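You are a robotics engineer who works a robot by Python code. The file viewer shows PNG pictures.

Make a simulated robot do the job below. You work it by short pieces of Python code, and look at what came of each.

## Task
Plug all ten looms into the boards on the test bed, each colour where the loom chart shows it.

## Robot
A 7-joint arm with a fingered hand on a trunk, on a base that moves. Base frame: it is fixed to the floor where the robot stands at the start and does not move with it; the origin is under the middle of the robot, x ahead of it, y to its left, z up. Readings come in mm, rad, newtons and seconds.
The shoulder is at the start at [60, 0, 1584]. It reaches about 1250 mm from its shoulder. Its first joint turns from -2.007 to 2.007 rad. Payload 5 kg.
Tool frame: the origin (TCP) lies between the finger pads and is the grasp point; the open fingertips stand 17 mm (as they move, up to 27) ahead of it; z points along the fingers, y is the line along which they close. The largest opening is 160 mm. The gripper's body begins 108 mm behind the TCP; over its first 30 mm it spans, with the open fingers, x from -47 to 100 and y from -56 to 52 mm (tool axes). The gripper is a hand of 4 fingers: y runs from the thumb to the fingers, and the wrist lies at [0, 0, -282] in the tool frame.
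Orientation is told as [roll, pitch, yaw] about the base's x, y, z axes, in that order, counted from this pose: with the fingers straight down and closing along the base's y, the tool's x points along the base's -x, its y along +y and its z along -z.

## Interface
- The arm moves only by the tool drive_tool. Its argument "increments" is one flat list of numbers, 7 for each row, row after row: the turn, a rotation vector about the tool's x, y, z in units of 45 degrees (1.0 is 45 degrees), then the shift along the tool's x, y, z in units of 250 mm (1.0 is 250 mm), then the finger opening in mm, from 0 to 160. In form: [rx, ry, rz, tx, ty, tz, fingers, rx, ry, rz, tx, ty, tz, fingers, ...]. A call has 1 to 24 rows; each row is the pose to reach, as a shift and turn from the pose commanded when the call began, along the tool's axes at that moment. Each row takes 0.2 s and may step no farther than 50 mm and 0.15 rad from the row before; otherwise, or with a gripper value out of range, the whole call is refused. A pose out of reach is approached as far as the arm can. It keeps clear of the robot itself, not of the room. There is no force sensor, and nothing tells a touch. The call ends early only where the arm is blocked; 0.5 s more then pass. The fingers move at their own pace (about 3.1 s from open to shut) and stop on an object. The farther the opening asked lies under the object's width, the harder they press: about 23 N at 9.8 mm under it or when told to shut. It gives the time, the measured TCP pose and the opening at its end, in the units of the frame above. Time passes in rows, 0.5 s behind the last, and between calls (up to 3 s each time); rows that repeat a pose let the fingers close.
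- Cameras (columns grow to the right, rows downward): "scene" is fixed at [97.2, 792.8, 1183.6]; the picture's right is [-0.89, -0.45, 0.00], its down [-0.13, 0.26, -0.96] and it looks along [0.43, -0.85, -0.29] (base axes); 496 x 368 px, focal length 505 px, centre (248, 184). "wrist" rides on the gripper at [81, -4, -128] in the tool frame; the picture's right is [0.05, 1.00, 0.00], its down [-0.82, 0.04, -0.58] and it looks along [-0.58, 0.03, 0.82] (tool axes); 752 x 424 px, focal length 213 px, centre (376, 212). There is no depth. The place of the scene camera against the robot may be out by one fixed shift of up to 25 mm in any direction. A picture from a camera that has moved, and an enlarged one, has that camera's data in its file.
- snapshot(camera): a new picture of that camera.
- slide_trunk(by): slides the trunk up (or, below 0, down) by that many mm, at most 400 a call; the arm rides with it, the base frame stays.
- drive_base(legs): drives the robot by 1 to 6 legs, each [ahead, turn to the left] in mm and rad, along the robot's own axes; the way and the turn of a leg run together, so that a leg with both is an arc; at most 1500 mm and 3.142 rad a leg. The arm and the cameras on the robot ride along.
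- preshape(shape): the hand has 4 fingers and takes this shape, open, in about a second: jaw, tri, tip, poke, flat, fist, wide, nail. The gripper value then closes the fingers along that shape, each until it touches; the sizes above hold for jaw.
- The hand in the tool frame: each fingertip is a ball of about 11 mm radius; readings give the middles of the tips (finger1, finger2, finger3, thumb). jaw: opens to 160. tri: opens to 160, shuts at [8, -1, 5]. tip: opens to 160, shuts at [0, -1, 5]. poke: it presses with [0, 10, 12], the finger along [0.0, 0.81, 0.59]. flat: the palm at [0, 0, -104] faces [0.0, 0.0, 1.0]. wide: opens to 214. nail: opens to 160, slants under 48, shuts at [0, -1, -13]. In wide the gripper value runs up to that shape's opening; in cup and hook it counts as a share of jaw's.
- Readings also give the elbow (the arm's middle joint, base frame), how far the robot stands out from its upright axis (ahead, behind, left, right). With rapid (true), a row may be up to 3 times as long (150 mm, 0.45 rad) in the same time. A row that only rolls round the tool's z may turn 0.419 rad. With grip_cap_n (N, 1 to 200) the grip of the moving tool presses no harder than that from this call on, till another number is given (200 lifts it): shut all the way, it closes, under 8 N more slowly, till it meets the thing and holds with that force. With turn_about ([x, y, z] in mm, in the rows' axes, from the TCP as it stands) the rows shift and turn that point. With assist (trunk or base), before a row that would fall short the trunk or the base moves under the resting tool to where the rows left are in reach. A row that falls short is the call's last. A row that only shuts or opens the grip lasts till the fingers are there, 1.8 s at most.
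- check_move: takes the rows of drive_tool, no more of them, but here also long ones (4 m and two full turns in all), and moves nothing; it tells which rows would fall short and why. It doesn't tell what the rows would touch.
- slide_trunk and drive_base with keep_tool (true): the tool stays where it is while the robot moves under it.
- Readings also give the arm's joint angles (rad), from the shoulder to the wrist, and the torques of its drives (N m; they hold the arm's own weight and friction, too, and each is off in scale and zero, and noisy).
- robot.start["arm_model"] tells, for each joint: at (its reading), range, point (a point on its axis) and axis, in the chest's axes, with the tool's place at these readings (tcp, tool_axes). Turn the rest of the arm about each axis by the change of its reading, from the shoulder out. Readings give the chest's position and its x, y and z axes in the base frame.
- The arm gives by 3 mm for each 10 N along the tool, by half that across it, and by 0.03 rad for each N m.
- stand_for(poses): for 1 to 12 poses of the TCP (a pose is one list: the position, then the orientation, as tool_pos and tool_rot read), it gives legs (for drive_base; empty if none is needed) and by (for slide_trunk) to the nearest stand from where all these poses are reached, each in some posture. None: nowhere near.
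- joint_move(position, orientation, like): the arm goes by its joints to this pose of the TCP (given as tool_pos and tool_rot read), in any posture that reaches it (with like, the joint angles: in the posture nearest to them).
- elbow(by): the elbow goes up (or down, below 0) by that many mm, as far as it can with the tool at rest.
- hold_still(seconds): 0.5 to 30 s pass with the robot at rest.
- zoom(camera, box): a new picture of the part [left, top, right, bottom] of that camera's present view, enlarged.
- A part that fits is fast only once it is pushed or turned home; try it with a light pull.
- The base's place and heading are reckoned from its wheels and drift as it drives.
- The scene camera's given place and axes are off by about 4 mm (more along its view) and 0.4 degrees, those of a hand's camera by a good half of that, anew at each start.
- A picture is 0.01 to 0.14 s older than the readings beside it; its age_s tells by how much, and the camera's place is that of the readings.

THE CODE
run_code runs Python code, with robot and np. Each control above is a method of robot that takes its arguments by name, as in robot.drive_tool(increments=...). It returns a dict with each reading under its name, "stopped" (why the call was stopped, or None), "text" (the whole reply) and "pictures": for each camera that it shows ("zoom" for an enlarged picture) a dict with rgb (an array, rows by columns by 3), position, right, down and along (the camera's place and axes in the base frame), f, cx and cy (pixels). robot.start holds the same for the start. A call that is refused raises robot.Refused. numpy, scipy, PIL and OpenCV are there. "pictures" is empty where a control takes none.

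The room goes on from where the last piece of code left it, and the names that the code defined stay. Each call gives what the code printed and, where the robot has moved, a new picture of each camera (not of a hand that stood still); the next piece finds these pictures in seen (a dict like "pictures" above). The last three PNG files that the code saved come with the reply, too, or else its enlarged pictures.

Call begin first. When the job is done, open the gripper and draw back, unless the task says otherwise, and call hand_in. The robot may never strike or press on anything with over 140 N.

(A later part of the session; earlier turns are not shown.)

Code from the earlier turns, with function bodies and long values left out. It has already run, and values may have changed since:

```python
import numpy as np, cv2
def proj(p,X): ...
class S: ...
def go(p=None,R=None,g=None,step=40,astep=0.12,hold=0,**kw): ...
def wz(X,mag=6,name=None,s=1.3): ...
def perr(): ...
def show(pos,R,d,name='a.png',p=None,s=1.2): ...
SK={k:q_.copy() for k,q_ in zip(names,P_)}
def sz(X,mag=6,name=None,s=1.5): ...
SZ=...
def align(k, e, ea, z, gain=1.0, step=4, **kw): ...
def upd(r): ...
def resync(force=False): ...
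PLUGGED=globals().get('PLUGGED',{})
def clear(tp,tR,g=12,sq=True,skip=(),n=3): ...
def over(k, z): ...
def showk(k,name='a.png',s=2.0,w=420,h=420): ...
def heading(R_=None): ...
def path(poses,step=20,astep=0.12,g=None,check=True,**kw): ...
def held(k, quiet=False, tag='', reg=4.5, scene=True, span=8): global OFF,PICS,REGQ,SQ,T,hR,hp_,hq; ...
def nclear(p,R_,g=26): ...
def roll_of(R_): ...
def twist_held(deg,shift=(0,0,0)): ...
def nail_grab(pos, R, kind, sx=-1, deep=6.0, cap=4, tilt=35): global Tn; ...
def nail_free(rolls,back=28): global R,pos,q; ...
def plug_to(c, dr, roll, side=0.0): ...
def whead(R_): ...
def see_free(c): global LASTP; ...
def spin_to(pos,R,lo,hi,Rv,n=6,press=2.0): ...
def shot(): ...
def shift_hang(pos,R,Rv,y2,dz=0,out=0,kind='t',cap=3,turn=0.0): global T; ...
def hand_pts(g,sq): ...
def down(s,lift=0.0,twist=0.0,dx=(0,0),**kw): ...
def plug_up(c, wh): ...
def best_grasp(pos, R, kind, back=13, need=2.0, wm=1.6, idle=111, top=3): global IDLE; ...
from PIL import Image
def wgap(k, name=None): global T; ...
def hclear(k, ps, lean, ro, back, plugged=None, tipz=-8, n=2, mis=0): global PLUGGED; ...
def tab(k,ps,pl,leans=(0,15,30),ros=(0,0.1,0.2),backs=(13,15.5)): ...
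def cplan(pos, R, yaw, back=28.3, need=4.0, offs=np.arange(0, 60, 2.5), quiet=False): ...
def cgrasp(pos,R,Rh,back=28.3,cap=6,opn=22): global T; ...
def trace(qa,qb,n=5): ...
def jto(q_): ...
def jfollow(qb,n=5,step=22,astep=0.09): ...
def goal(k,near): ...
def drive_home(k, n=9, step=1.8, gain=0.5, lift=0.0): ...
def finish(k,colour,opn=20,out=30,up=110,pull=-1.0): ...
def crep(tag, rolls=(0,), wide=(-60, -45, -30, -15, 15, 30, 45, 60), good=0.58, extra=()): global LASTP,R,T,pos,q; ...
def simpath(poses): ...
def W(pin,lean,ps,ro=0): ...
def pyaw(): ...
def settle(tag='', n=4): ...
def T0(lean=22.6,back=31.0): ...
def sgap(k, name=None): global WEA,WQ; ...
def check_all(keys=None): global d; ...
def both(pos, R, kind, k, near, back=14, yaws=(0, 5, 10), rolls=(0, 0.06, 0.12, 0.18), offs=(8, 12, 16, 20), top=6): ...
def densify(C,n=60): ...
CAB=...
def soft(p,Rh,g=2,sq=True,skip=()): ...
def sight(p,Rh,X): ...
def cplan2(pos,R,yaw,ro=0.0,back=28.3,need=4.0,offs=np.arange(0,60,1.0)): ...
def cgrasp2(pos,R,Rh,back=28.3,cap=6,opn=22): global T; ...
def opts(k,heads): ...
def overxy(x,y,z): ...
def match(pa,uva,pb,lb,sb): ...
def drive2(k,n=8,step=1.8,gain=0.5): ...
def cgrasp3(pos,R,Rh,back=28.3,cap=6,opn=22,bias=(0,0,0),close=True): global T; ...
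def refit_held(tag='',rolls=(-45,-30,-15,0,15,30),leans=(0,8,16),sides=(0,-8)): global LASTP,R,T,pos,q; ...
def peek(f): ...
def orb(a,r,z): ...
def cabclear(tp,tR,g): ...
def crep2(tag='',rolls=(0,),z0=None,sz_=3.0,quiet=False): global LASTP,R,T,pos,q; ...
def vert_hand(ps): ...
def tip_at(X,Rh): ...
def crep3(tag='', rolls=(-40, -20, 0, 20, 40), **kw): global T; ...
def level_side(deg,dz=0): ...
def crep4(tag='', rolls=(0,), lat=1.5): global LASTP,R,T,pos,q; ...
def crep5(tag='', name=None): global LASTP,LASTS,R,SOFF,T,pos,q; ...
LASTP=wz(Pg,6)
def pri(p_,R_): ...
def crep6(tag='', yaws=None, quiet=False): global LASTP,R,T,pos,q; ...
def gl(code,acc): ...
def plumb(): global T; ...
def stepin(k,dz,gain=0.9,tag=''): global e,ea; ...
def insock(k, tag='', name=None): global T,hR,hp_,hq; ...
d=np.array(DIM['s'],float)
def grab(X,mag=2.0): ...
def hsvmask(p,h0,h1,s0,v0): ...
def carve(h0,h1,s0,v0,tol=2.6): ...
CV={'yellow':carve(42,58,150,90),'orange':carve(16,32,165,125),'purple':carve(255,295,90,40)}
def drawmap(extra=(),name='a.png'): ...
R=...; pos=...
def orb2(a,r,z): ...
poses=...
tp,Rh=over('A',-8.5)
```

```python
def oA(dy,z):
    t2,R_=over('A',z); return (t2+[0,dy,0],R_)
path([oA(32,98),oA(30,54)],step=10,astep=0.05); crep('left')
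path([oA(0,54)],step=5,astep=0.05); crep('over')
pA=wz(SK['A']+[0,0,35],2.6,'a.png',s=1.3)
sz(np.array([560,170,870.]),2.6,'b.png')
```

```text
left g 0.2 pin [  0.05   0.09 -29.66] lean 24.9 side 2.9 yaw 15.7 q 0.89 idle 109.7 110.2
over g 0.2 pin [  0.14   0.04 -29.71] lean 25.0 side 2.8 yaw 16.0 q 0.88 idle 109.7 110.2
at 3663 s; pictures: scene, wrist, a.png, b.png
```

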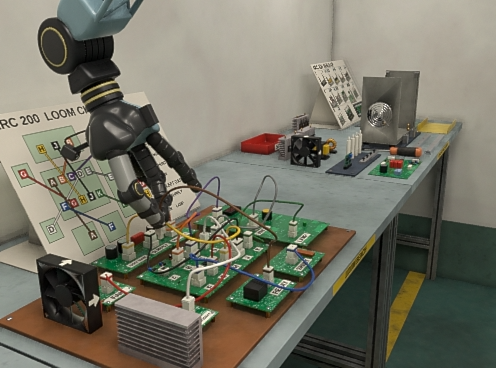

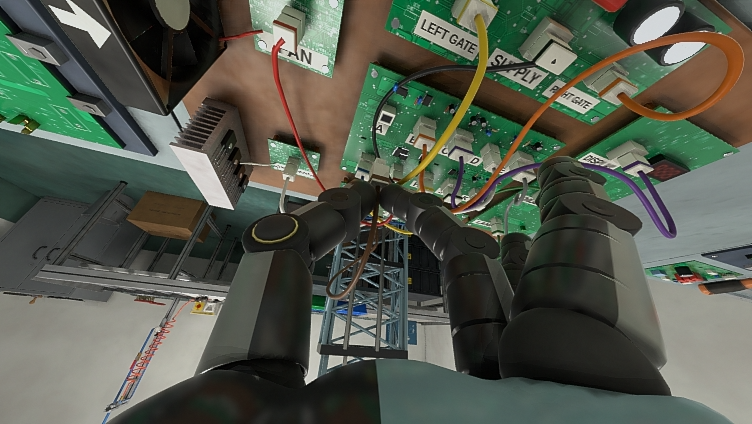

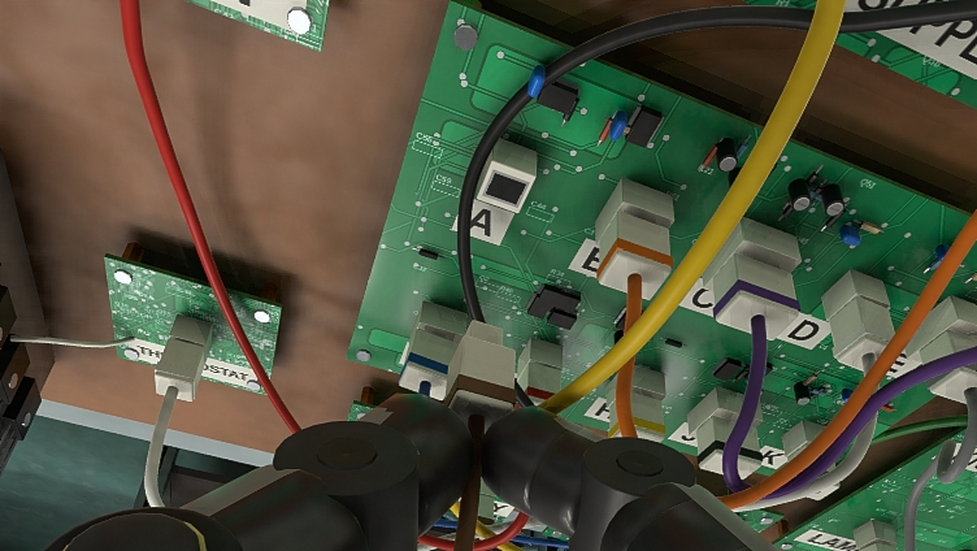

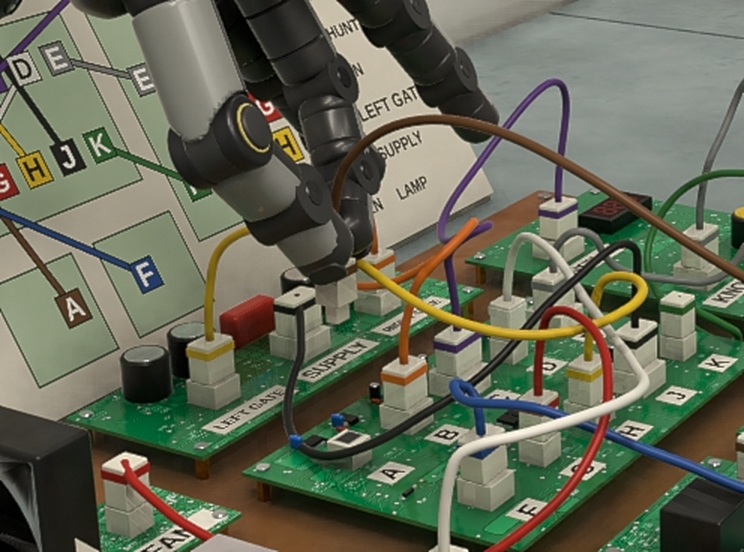

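```python
path([oA(0,22)],step=6,astep=0.04); upd(robot.hold_still(seconds=0.6))
e,ea=held('A',reg=6); showk('A')
sz(np.array([560,170,860.]),2.6,'b.png')
```

```text
tip [ 0.05  2.85 20.47] ang [-0.   0.  -0.1] q 0.92 reg 29 28 dq 2.19 pin [  0.14   0.05 -29.73] piv 65 OFF [-0.19 -2.86  1.51] g 0.2
at 3665 s; pictures: scene, wrist, a.png, b.png
```

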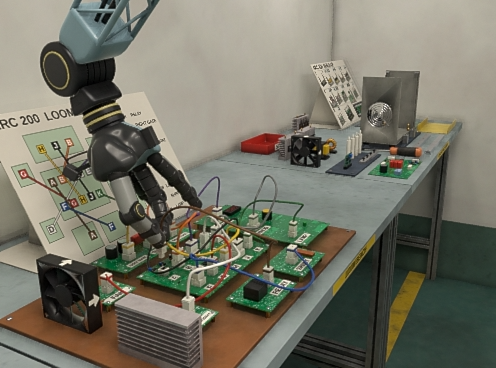

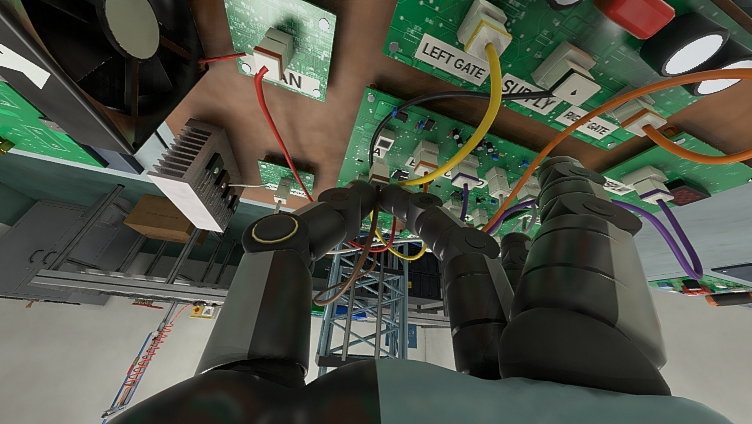

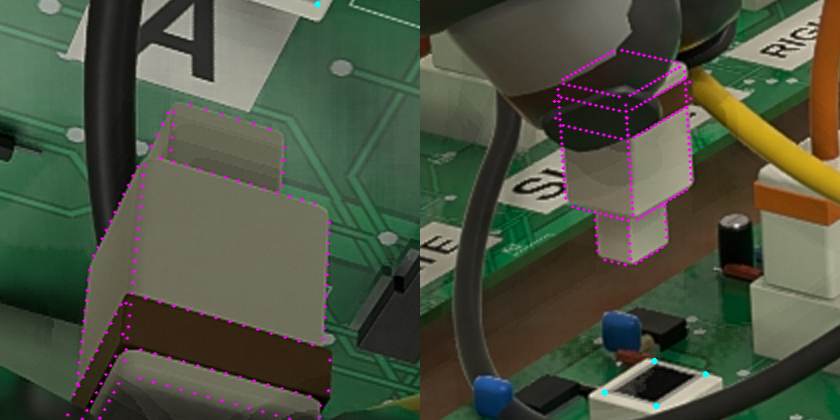

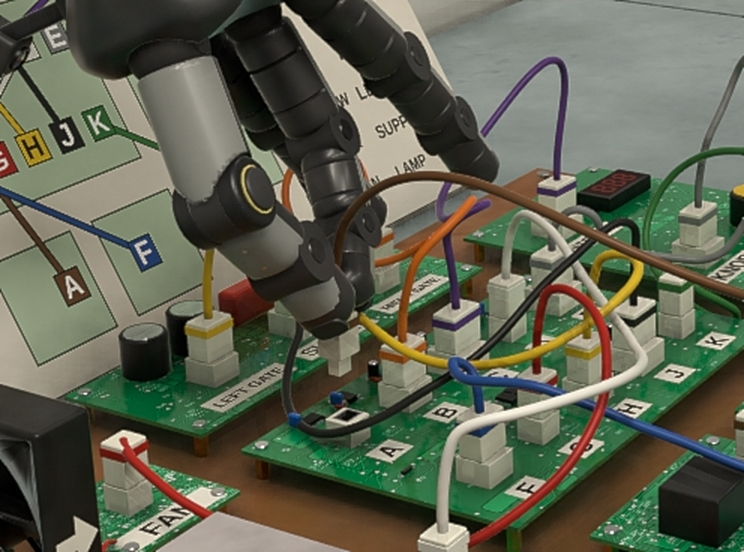

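```python
for z in (11,5,1.5):
    align('A',e,ea,z,step=3); upd(robot.hold_still(seconds=0.6)); e,ea=held('A',tag=str(z))
showk('A')
sz(np.array([560,170,850.]),2.8,'b.png')
```

```text
11 tip [ 0.48 -0.17 12.07] ang [ 0.1 -0.  -0.1] q 0.92 reg 27 25 dq 1.65 pin [  0.12   0.   -29.72] piv 65 OFF [-0.62 -2.64  0.45] g 0.2
5 tip [0.07 0.01 4.58] ang [-0.1  0.   0.1] q 0.90 reg 15 20 dq 1.81 pin [  0.12   0.04 -29.71] piv 65 OFF [-0.69 -2.66  0.89] g 0.2
1.5 tip [0.13 0.41 1.4 ] ang [ 0.  0. -0.] q 0.89 reg 12 17 dq 1.60 pin [  0.1    0.04 -29.68] piv 65 OFF [-0.83 -3.06  1.01] g 0.2
at 3670 s; pictures: scene, wrist, a.png, b.png
```

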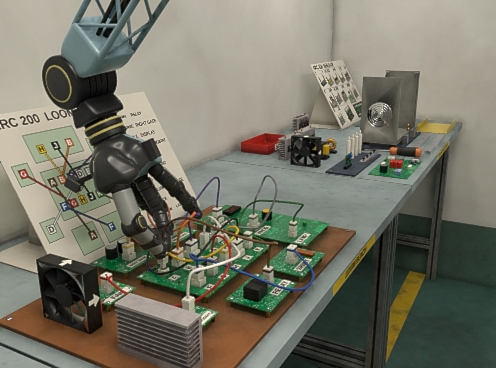

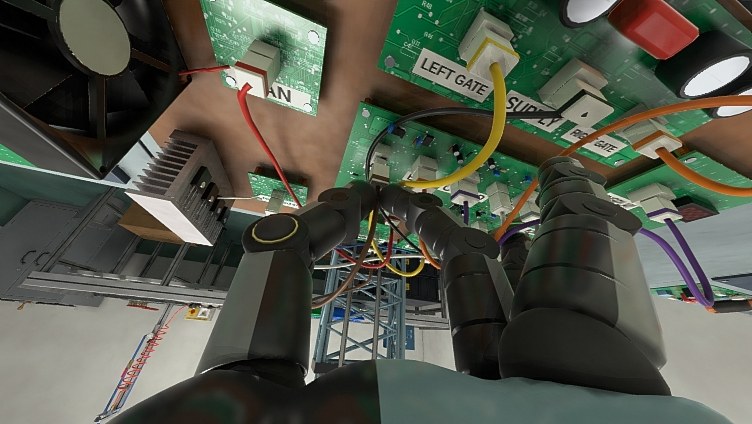

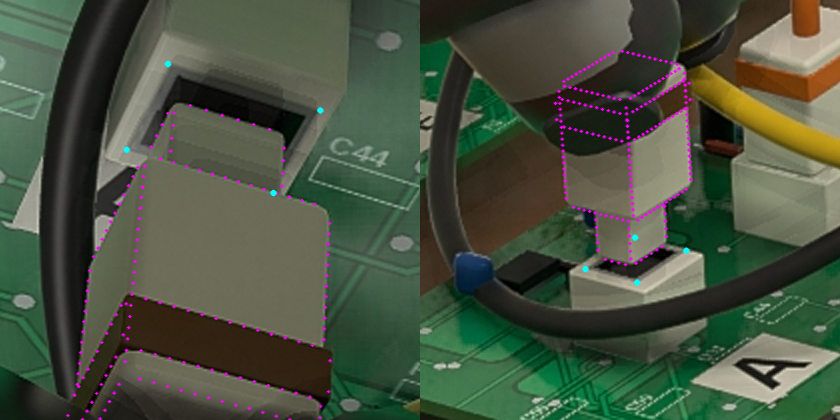

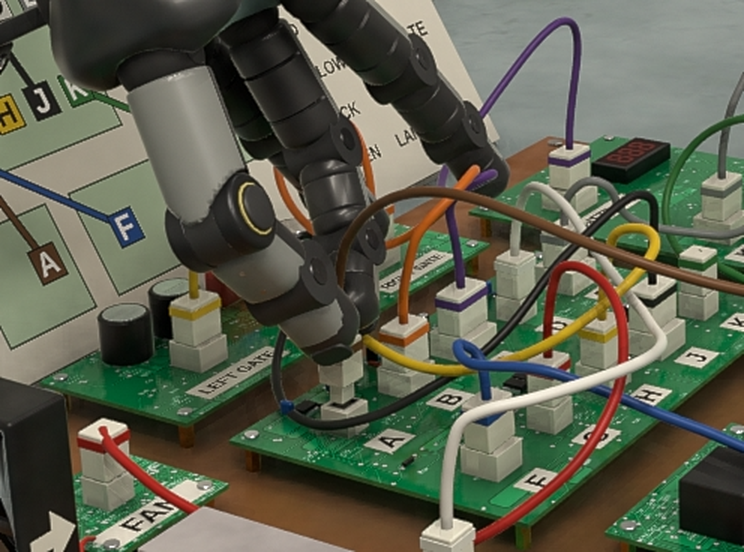

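```python
align('A',e*np.array([0.6,0.7,1]),ea,e[2],gain=0.0,step=1.5); upd(robot.hold_still(seconds=0.5))
G0=perr()[0]
down(3.2); sgap('A','a.png')
if np.abs(WEA[:2]).max()<0.07 and WQ>0.6:
    drive2('A',n=3,step=1.5)
sz(SK['A']+[0,0,15],6,'b.png')
```

```text
tip -0.8 c 1.65 (wrist -1.2) q 0.92 ang [ 1.   0.7 -0.9] pin [  0.13  -0.15 -29.59] give [ 0.79 -1.91  0.11]
Traceback (most recent call last):
  File "code683", line 4, in <module>
    if np.abs(WEA[:2]).max()<0.07 and WQ>0.6:
                                      ^^^^^^
TypeError: '>' not supported between instances of 'tuple' and 'float'
at 3671 s; pictures: scene, wrist, a.png
```

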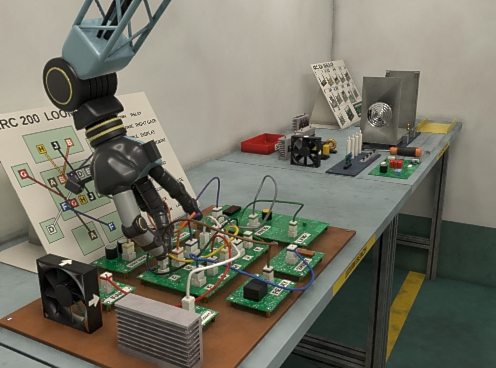

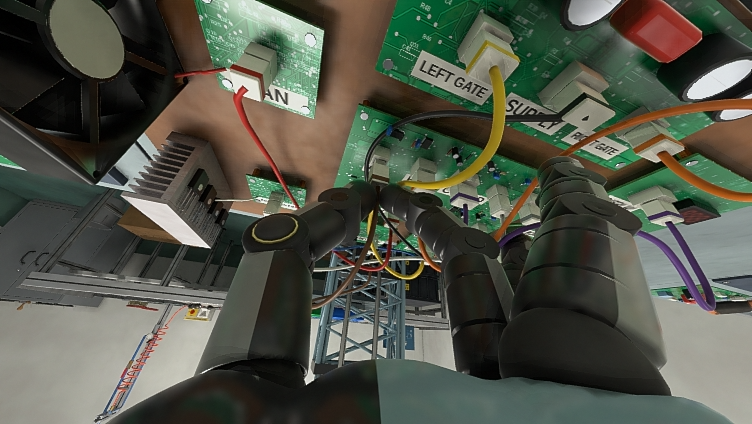

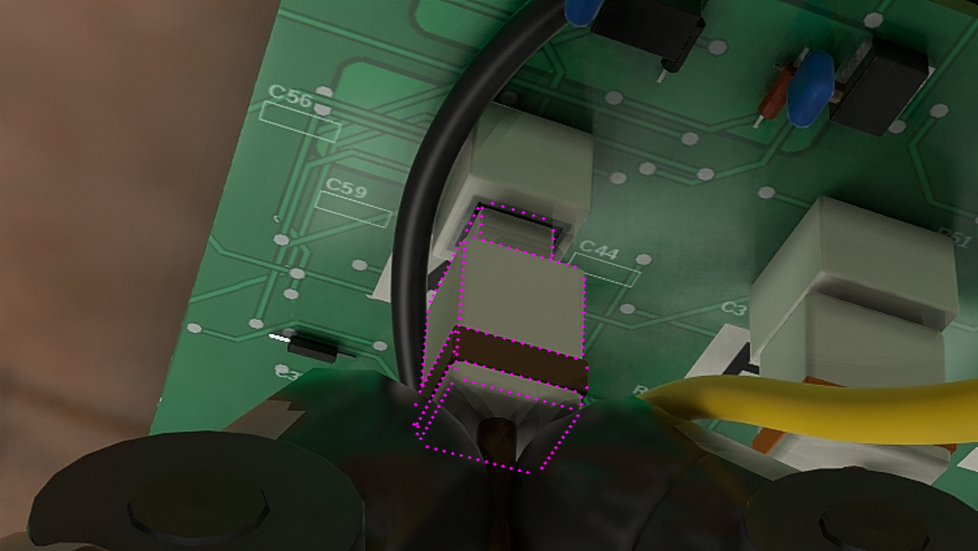

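```python
drive2('A',n=5,step=1.5)
sz(SK['A']+[0,0,15],6,'b.png')
```

```text
tip -1.5 c 1.5 (wrist -1.5) q 0.92 ang [-0.5 -0.6 -0.5] pin [  0.12   0.21 -29.31] give [ 0.23 -0.94  2.1 ]
  tip -1.8 c 1.58 (wrist -2.0) q 0.93 ang [-0.9  0.5 -0.4] pin [  0.07   0.38 -29.2 ] give [ 1.75 -0.19  1.41]
  tip -2.0 c 1.59 (wrist -2.1) q 0.93 ang [ 0.6 -0.5 -0.2] pin [  0.01   0.21 -28.89] give [ 0.71 -1.3   1.9 ]
  tip -3.0 c 1.6 (wrist -3.5) q 0.86 ang [0.4 1.4 0.3] pin [ -0.13   0.25 -28.75] give [2.37 0.59 3.51]
  tip -3.5 c 1.63 (wrist -4.0) q 0.92 ang [-0.9  1.5  0.2] pin [ -0.25   0.5  -28.55] give [ 1.52 -0.33  3.6 ]
at 3675 s; pictures: scene, wrist, a.png, b.png
```

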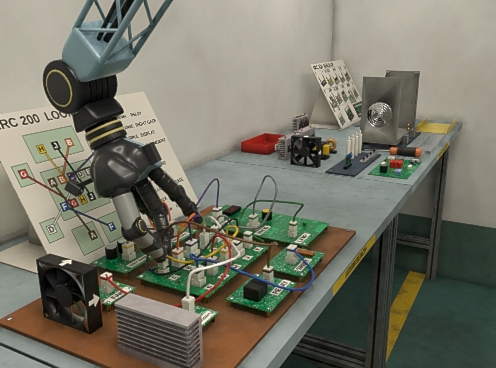

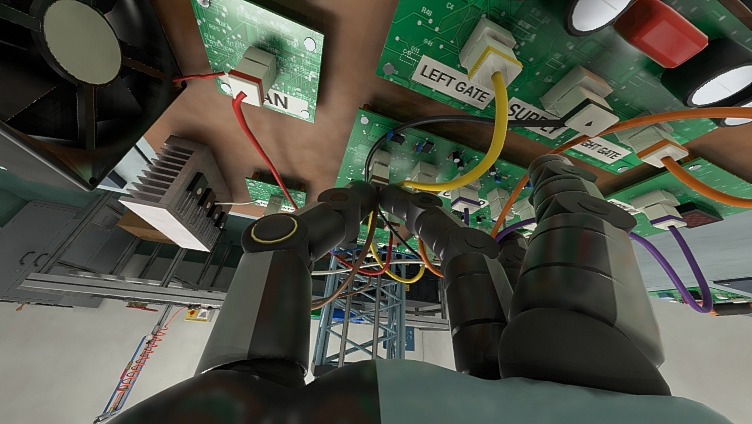

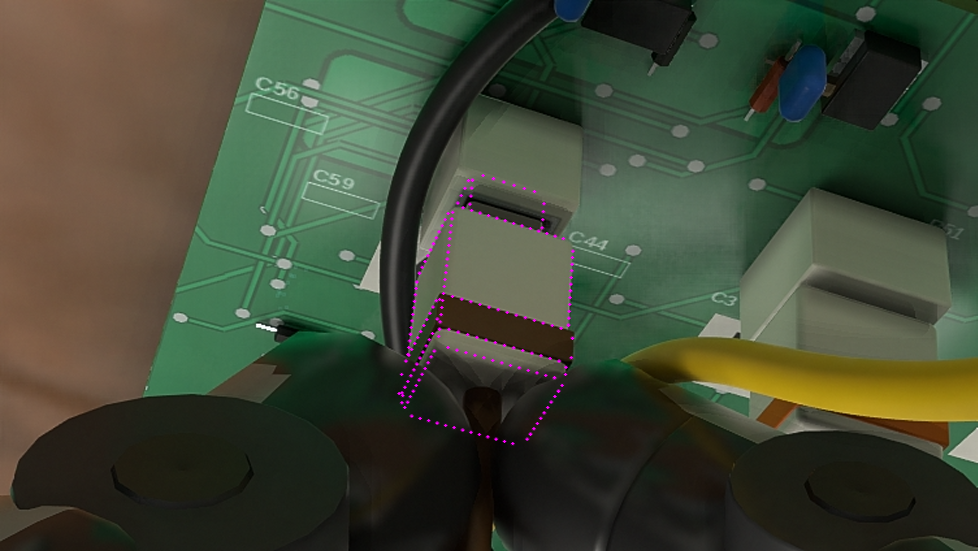

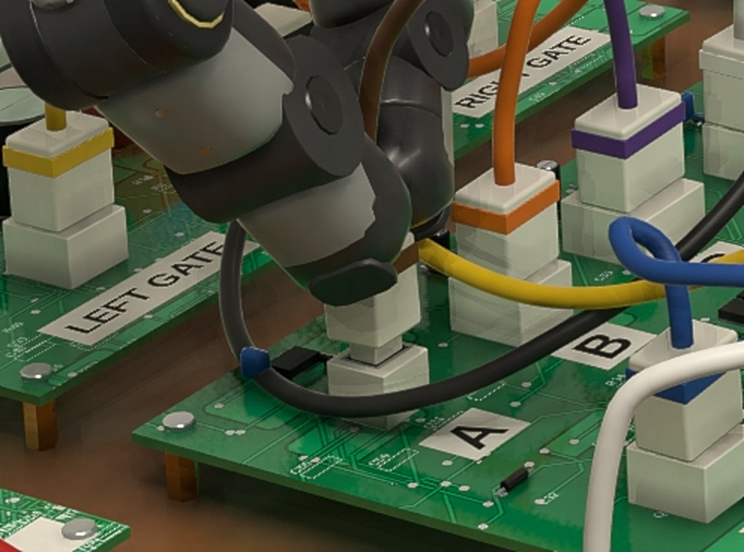

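```python
drive2('A',n=5,step=1.4)
sz(SK['A']+[0,0,15],6,'b.png')
```

```text
tip -6.2 c 2.08 (wrist -6.4) q 0.86 ang [0.9 0.2 0.7] pin [ -0.28   0.32 -28.49] give [2.51 0.04 2.81]
  tip -8.5 c 2.38 (wrist -7.1) q 0.84 ang [0.2 0.  0.9] pin [ -0.44   0.39 -28.33] give [ 2.07 -0.05  2.9 ]
  tip -8.5 c 2.48 (wrist -8.1) q 0.84 ang [ 0.1 -0.1  1.1] pin [ -0.46   0.38 -28.2 ] give [ 1.48 -0.49  3.4 ]
at 3677 s; pictures: scene, wrist, a.png, b.png
```

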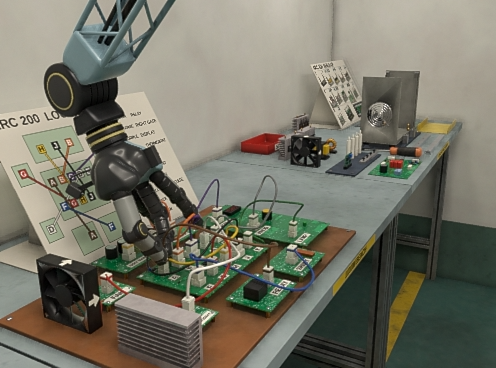

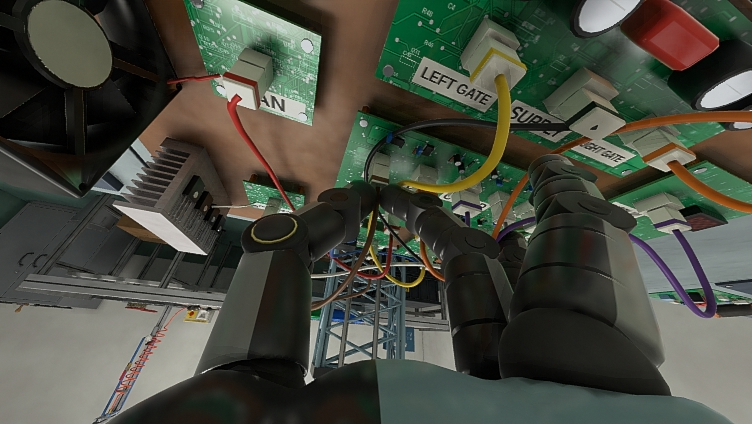

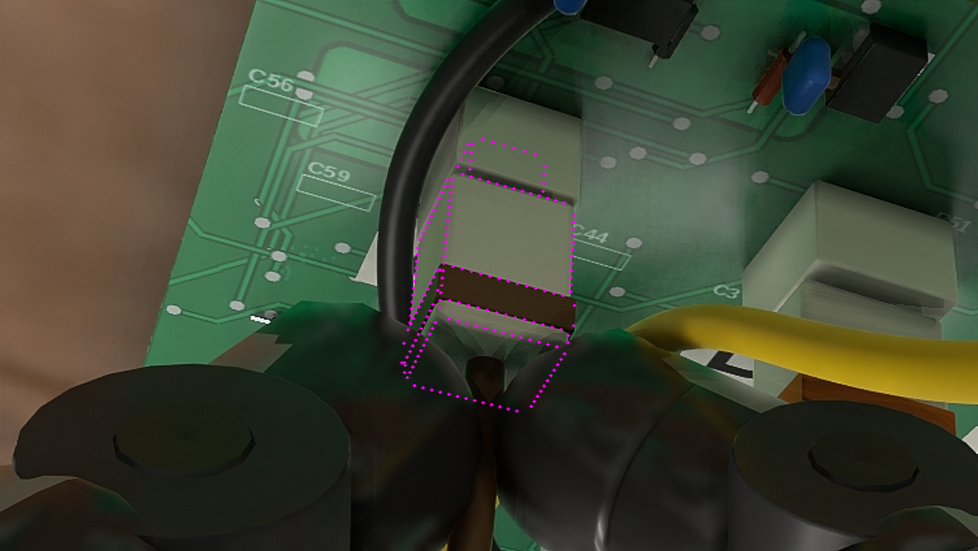

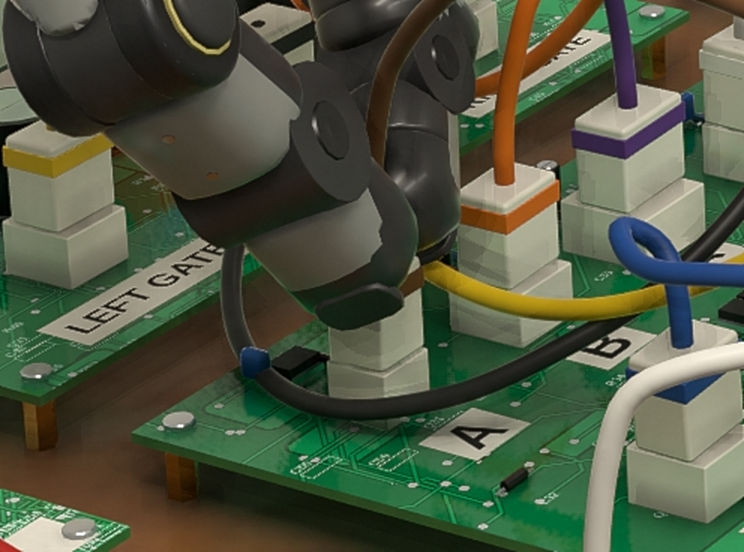

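```python
down(1.4); sgap('A')
down(-6.4,dx=(-0.8,0)); sgap('A','a.png')
print(S.r['fingertips'])
sz(SK['A']+[0,0,15],6,'b.png')
```

```text
tip -8.5 c 2.41 (wrist -8.2) q 0.84 ang [-0.3  0.3  1.1] pin [ -0.48   0.3  -27.96] give [ 1.79 -0.3   4.5 ]
  tip -8.8 c 1.97 (wrist -8.4) q 0.97 ang [ 0.1 -1.1  0.9] pin [ -0.79   0.31 -28.66] give [ 1.89  0.18 -0.8 ]
[[30.1, 104.9, -1.6], [0.2, 11.0, 8.1], [-30.2, 105.2, -0.8], [0.3, -12.2, 6.3]]
at 3679 s; pictures: scene, wrist, a.png, b.png
```

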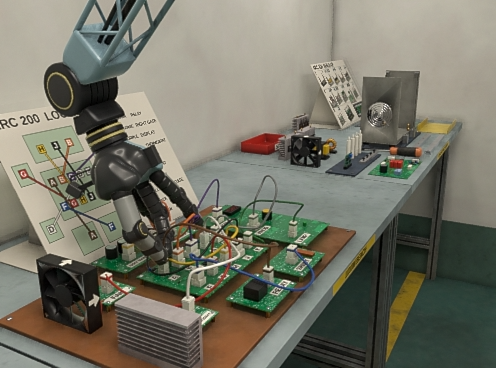

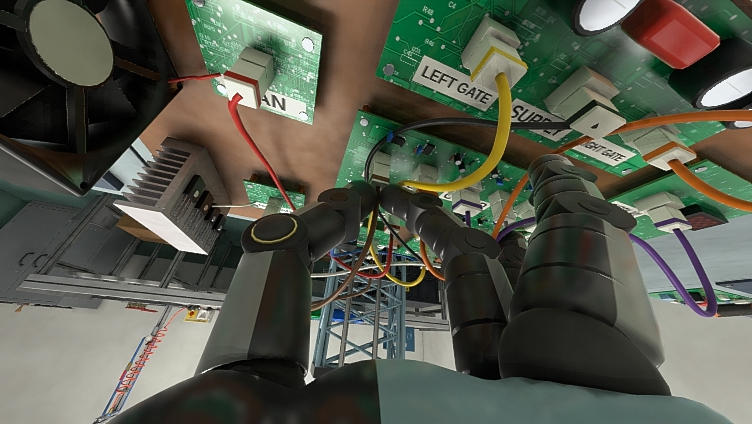

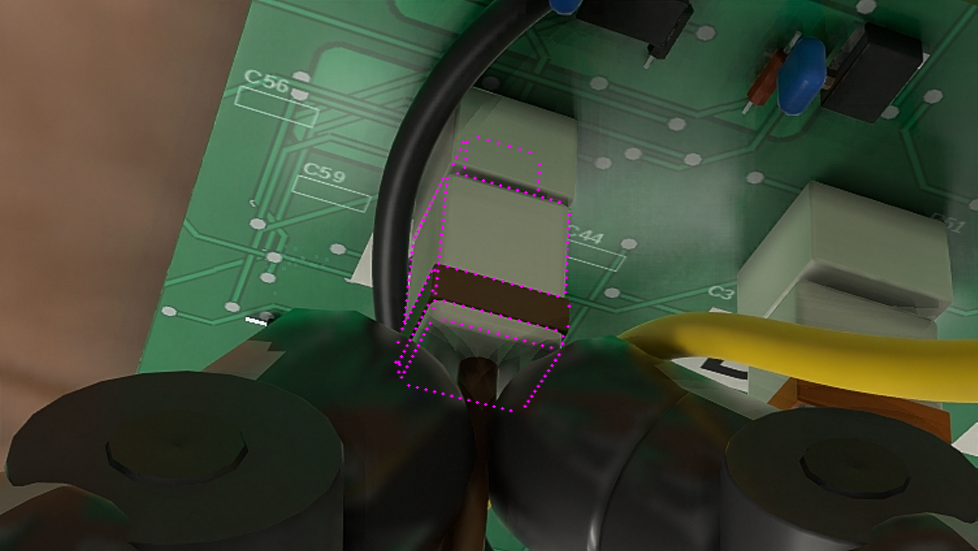

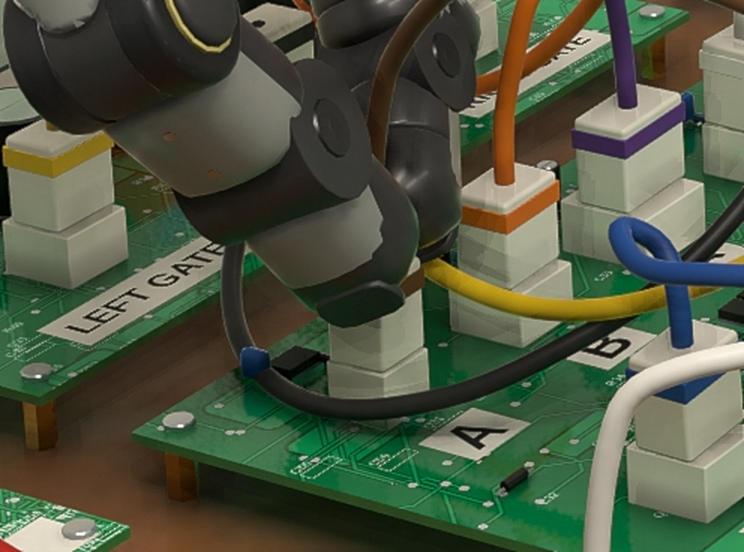

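```python
down(1.0); go(g=12,hold=6,contact=True,quiet=True); PLUGGED['A']='brown'; resync()
print(S.r['fingertips'])
wz(np.array([590,110,845.]),2.4,'a.png')
sz(np.array([570,150,850.]),3.2,'b.png')
```

```text
[[29.7, 118.5, -9.3], [0.5, 16.2, 7.4], [-30.1, 125.0, -14.4], [-0.2, -19.1, 4.7]]
at 3682 s; pictures: scene, wrist, a.png, b.png
```

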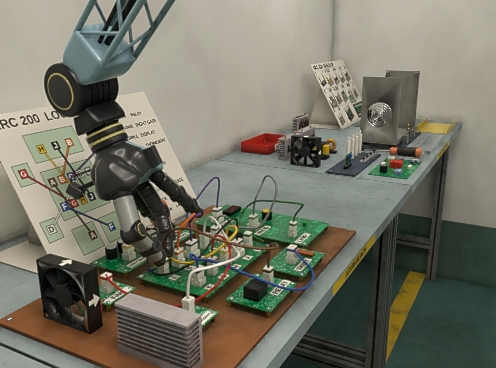

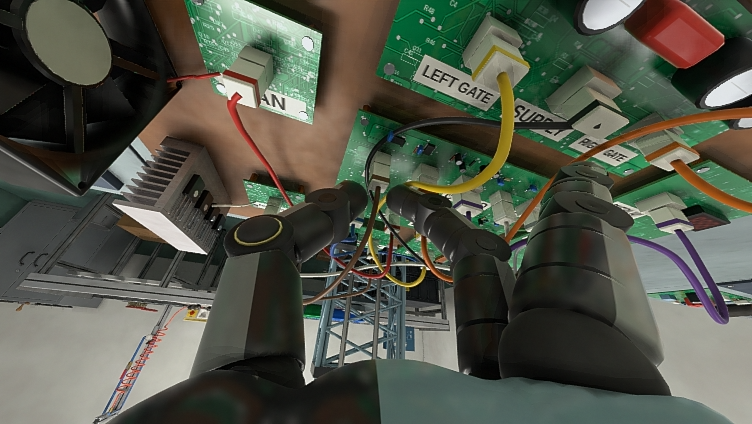

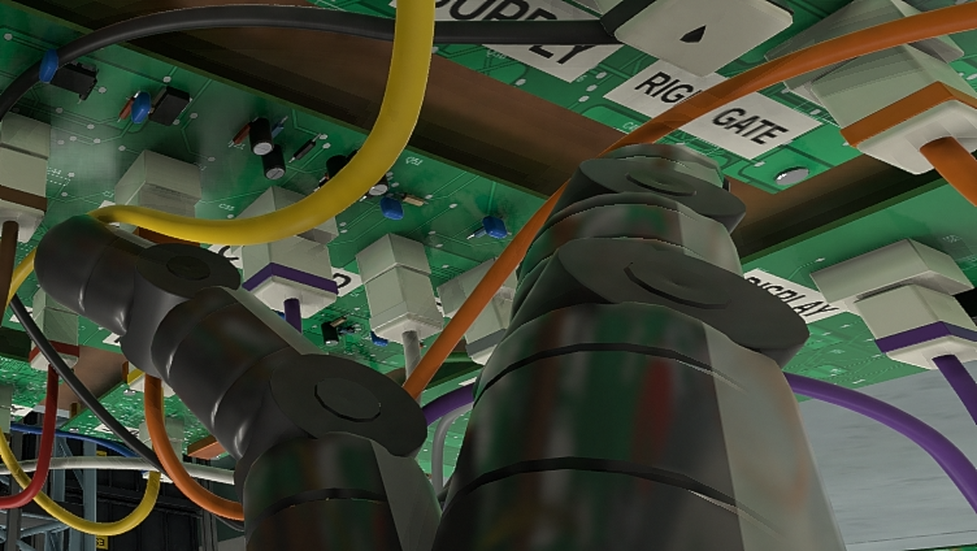

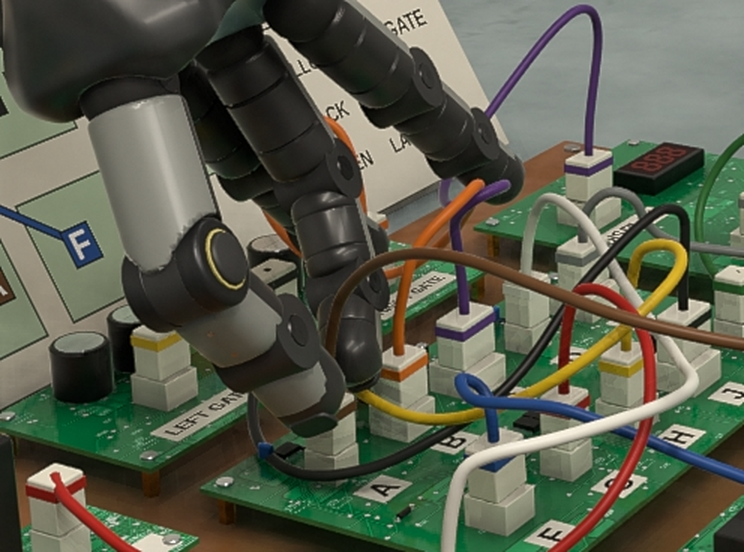

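```python
go(S.cp+[0,0,14.],S.cR,step=4,quiet=True)
print(S.r['fingertips'])
wz(np.array([590,110,845.]),2.4,'a.png')
sz(np.array([570,150,850.]),3.2,'b.png')
```

```text
[[29.7, 118.5, -9.3], [0.5, 16.2, 7.4], [-30.1, 125.0, -14.4], [-0.2, -19.1, 4.7]]
at 3683 s; pictures: scene, wrist, a.png, b.png
```

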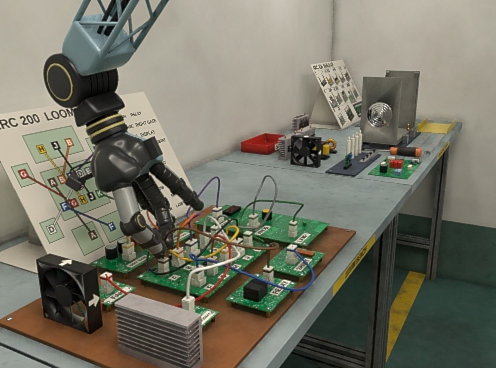

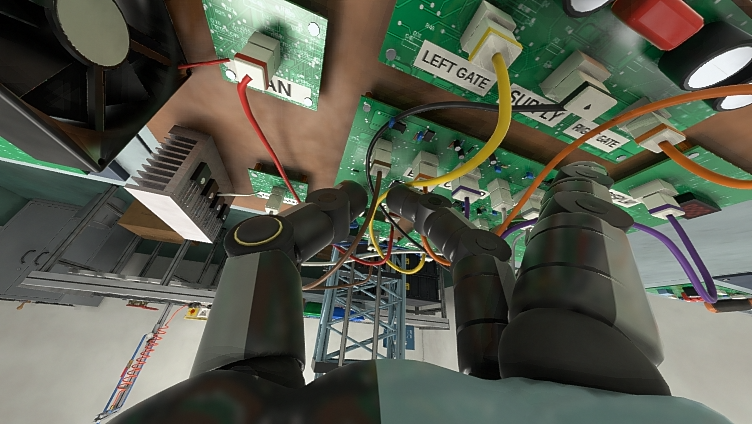

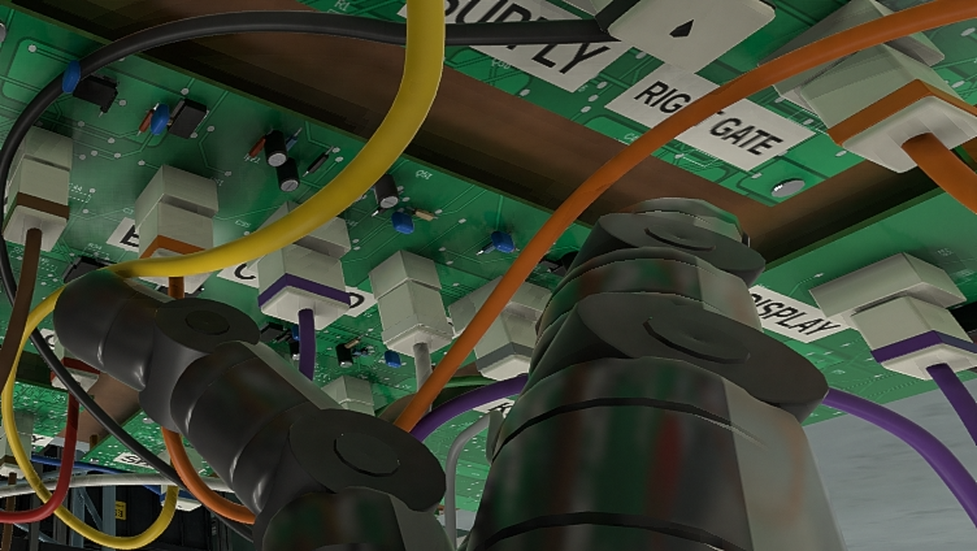

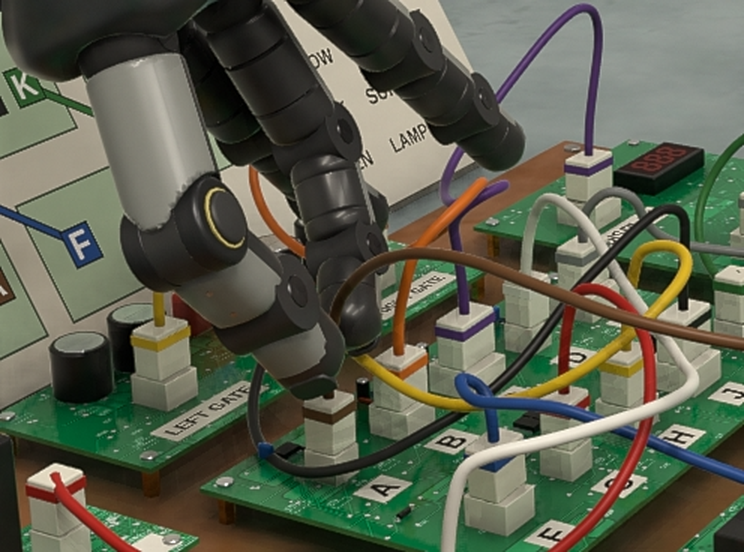

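```python
go(S.cp+[7,2,20.],S.cR,step=4,quiet=True)
sz(np.array([570,160,860.]),3.0,'b.png')
go(S.cp+[5,1,20.],S.cR,step=4,quiet=True)
wz(np.array([575,160,855.]),2.0,'a.png')
sz(np.array([570,160,870.]),3.0,'c.png')
```

```text
at 3686 s; pictures: scene, wrist, b.png, a.png, c.png
```

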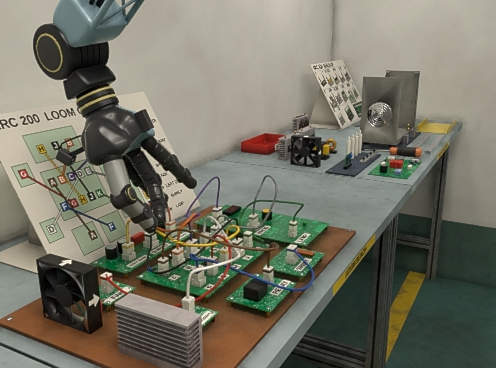

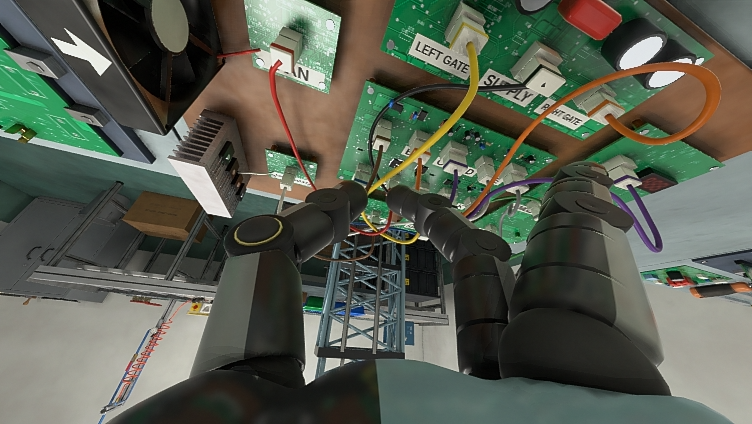

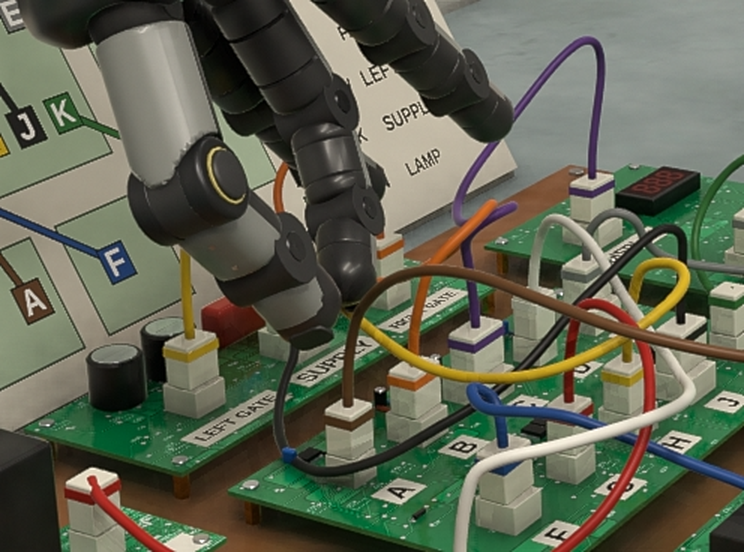

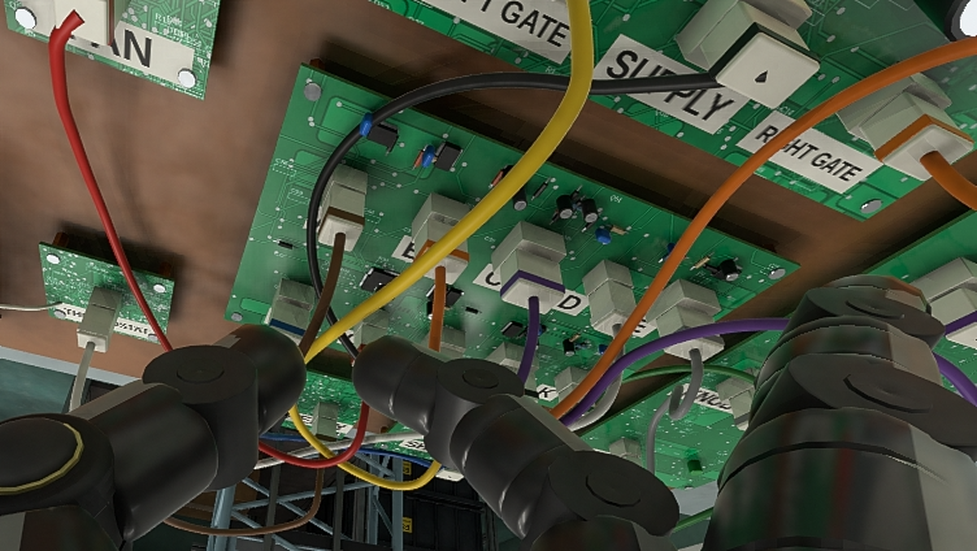

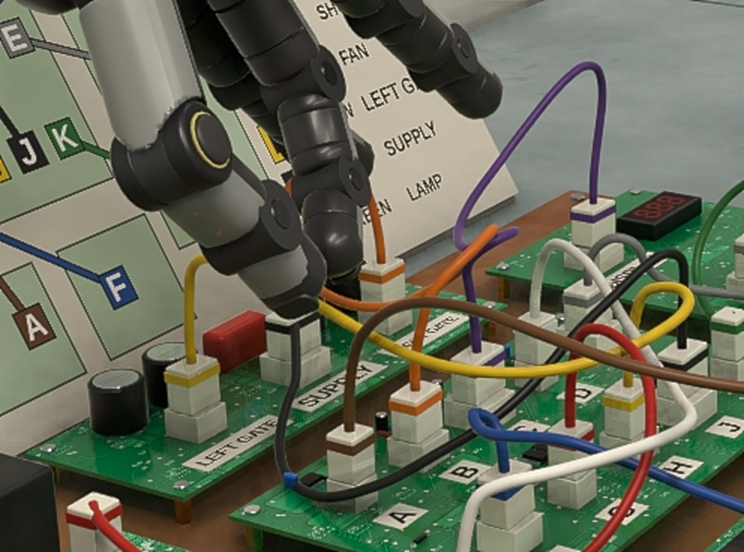

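```python
go(S.cp+[0,0,35.],S.cR,step=7,quiet=True)
path([W([540,200,1040],10,10)],step=16,astep=0.06)
check_all()
print(len(PLUGGED),PLUGGED)
sz(np.array([520,130,840.]),1.55,'a.png',s=2.0)
```

```text
{'SHUNT': (-8.5, 1.93), 'F': (-8.5, 1.51), 'KNOB': (-8.5, 2.24), 'LAMP': (-8.0, 1.82), 'C': (-8.5, 2.01), 'DISPLAY': (-7.25, 1.6), 'B': (-8.75, 1.99), 'RGATE': (-8.75, 1.7), 'THERMO': (-8.75, 1.93), 'D': (-8.0, 1.94), 'H': (-8.75, 1.62), 'K': (-8.5, 1.95), 'LGATE': (-8.75, 2.17), 'J': (-8.5, 1.8), 'SUPPLY': (-8.5, 1.95), 'G': (-8.5, 1.52), 'E': (-8.5, 1.76), 'FAN': (-8.75, 2.0), 'RELAY': (-8.5, 2.03), 'A': (-8.75, 2.29)}
20 {'SHUNT': 'blue', 'F': 'blue', 'KNOB': 'grey', 'LAMP': 'green', 'C': 'purple', 'DISPLAY': 'purple', 'B': 'orange', 'RGATE': 'orange', 'THERMO': 'white', 'D': 'white', 'H': 'yellow', 'K': 'green', 'LGATE': 'yellow', 'J': 'black', 'SUPPLY': 'black', 'G': 'red', 'E': 'grey', 'FAN': 'red', 'RELAY': 'brown', 'A': 'brown'}
at 3689 s; pictures: scene, wrist, a.png
```

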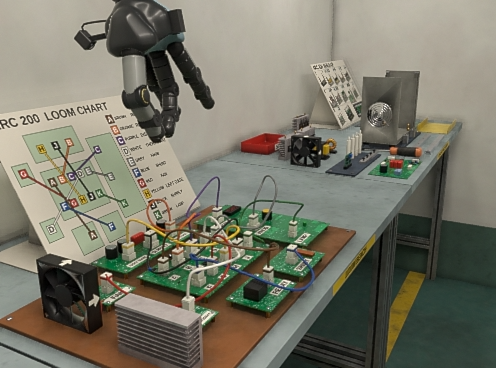

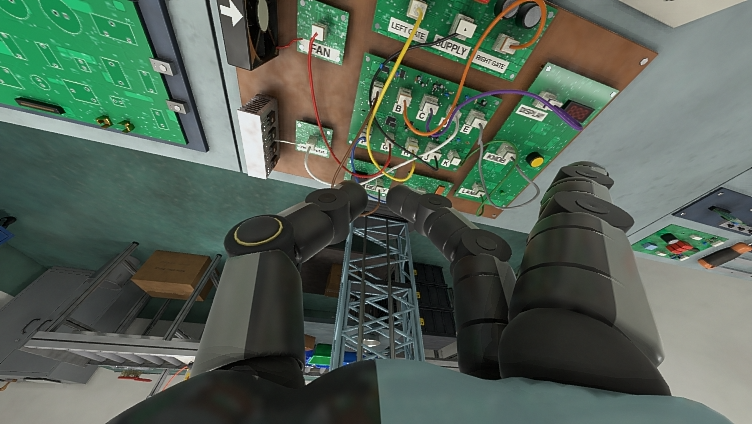

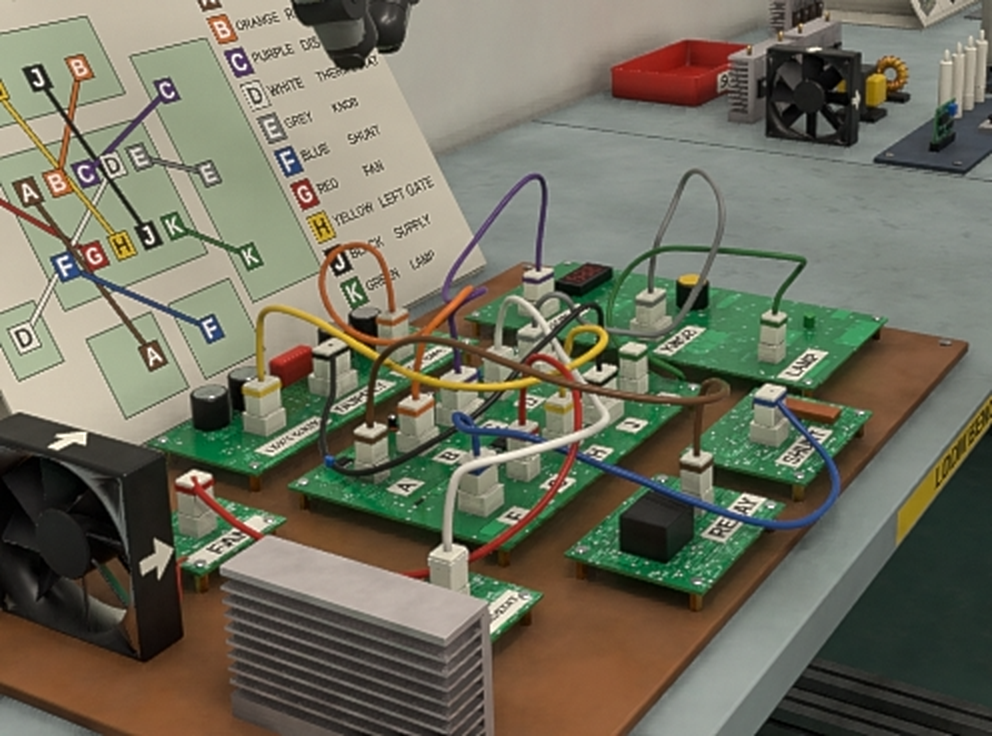

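```python
order=['A','B','C','D','E','F','G','H','J','K','RELAY','RGATE','DISPLAY','THERMO','KNOB','SHUNT','FAN','LGATE','SUPPLY','LAMP']
tiles=[]
for kk in order:
    p=sz(SK[kk]+[0,0,4],6); u,v=proj(p,SK[kk]+[0,0,4]); sc=p['f']/((SK[kk]-p['position'])@p['along'])
    h=20*sc; M=np.array([[150/h,0,150-u*150/h],[0,150/h,150-v*150/h]])
    t=cv2.warpAffine(p['rgb'],M,(300,300),flags=cv2.INTER_CUBIC); cv2.putText(t,kk,(4,18),0,0.6,(255,255,0),2); tiles.append(t)
Image.fromarray(np.vstack([np.hstack(tiles[:5]),np.hstack(tiles[5:10])])).save('a.png')
Image.fromarray(np.vstack([np.hstack(tiles[10:15]),np.hstack(tiles[15:])])).save('b.png')
print({kk:(SK[kk],SZ[kk]) for kk in ('DISPLAY','LAMP','KNOB','D','F')})
```

```text
{'DISPLAY': (array([593.33, -42.54, 812.03]), 'l'), 'LAMP': (array([423.48, -36.06, 811.18]), 's'), 'KNOB': (array([508.41, -39.3 , 811.54]), 'l'), 'D': (array([547.16,  84.3 , 811.83]), 's'), 'F': (array([483.8 , 206.81, 811.65]), 'm')}
at 3689 s; pictures: a.png, b.png
```

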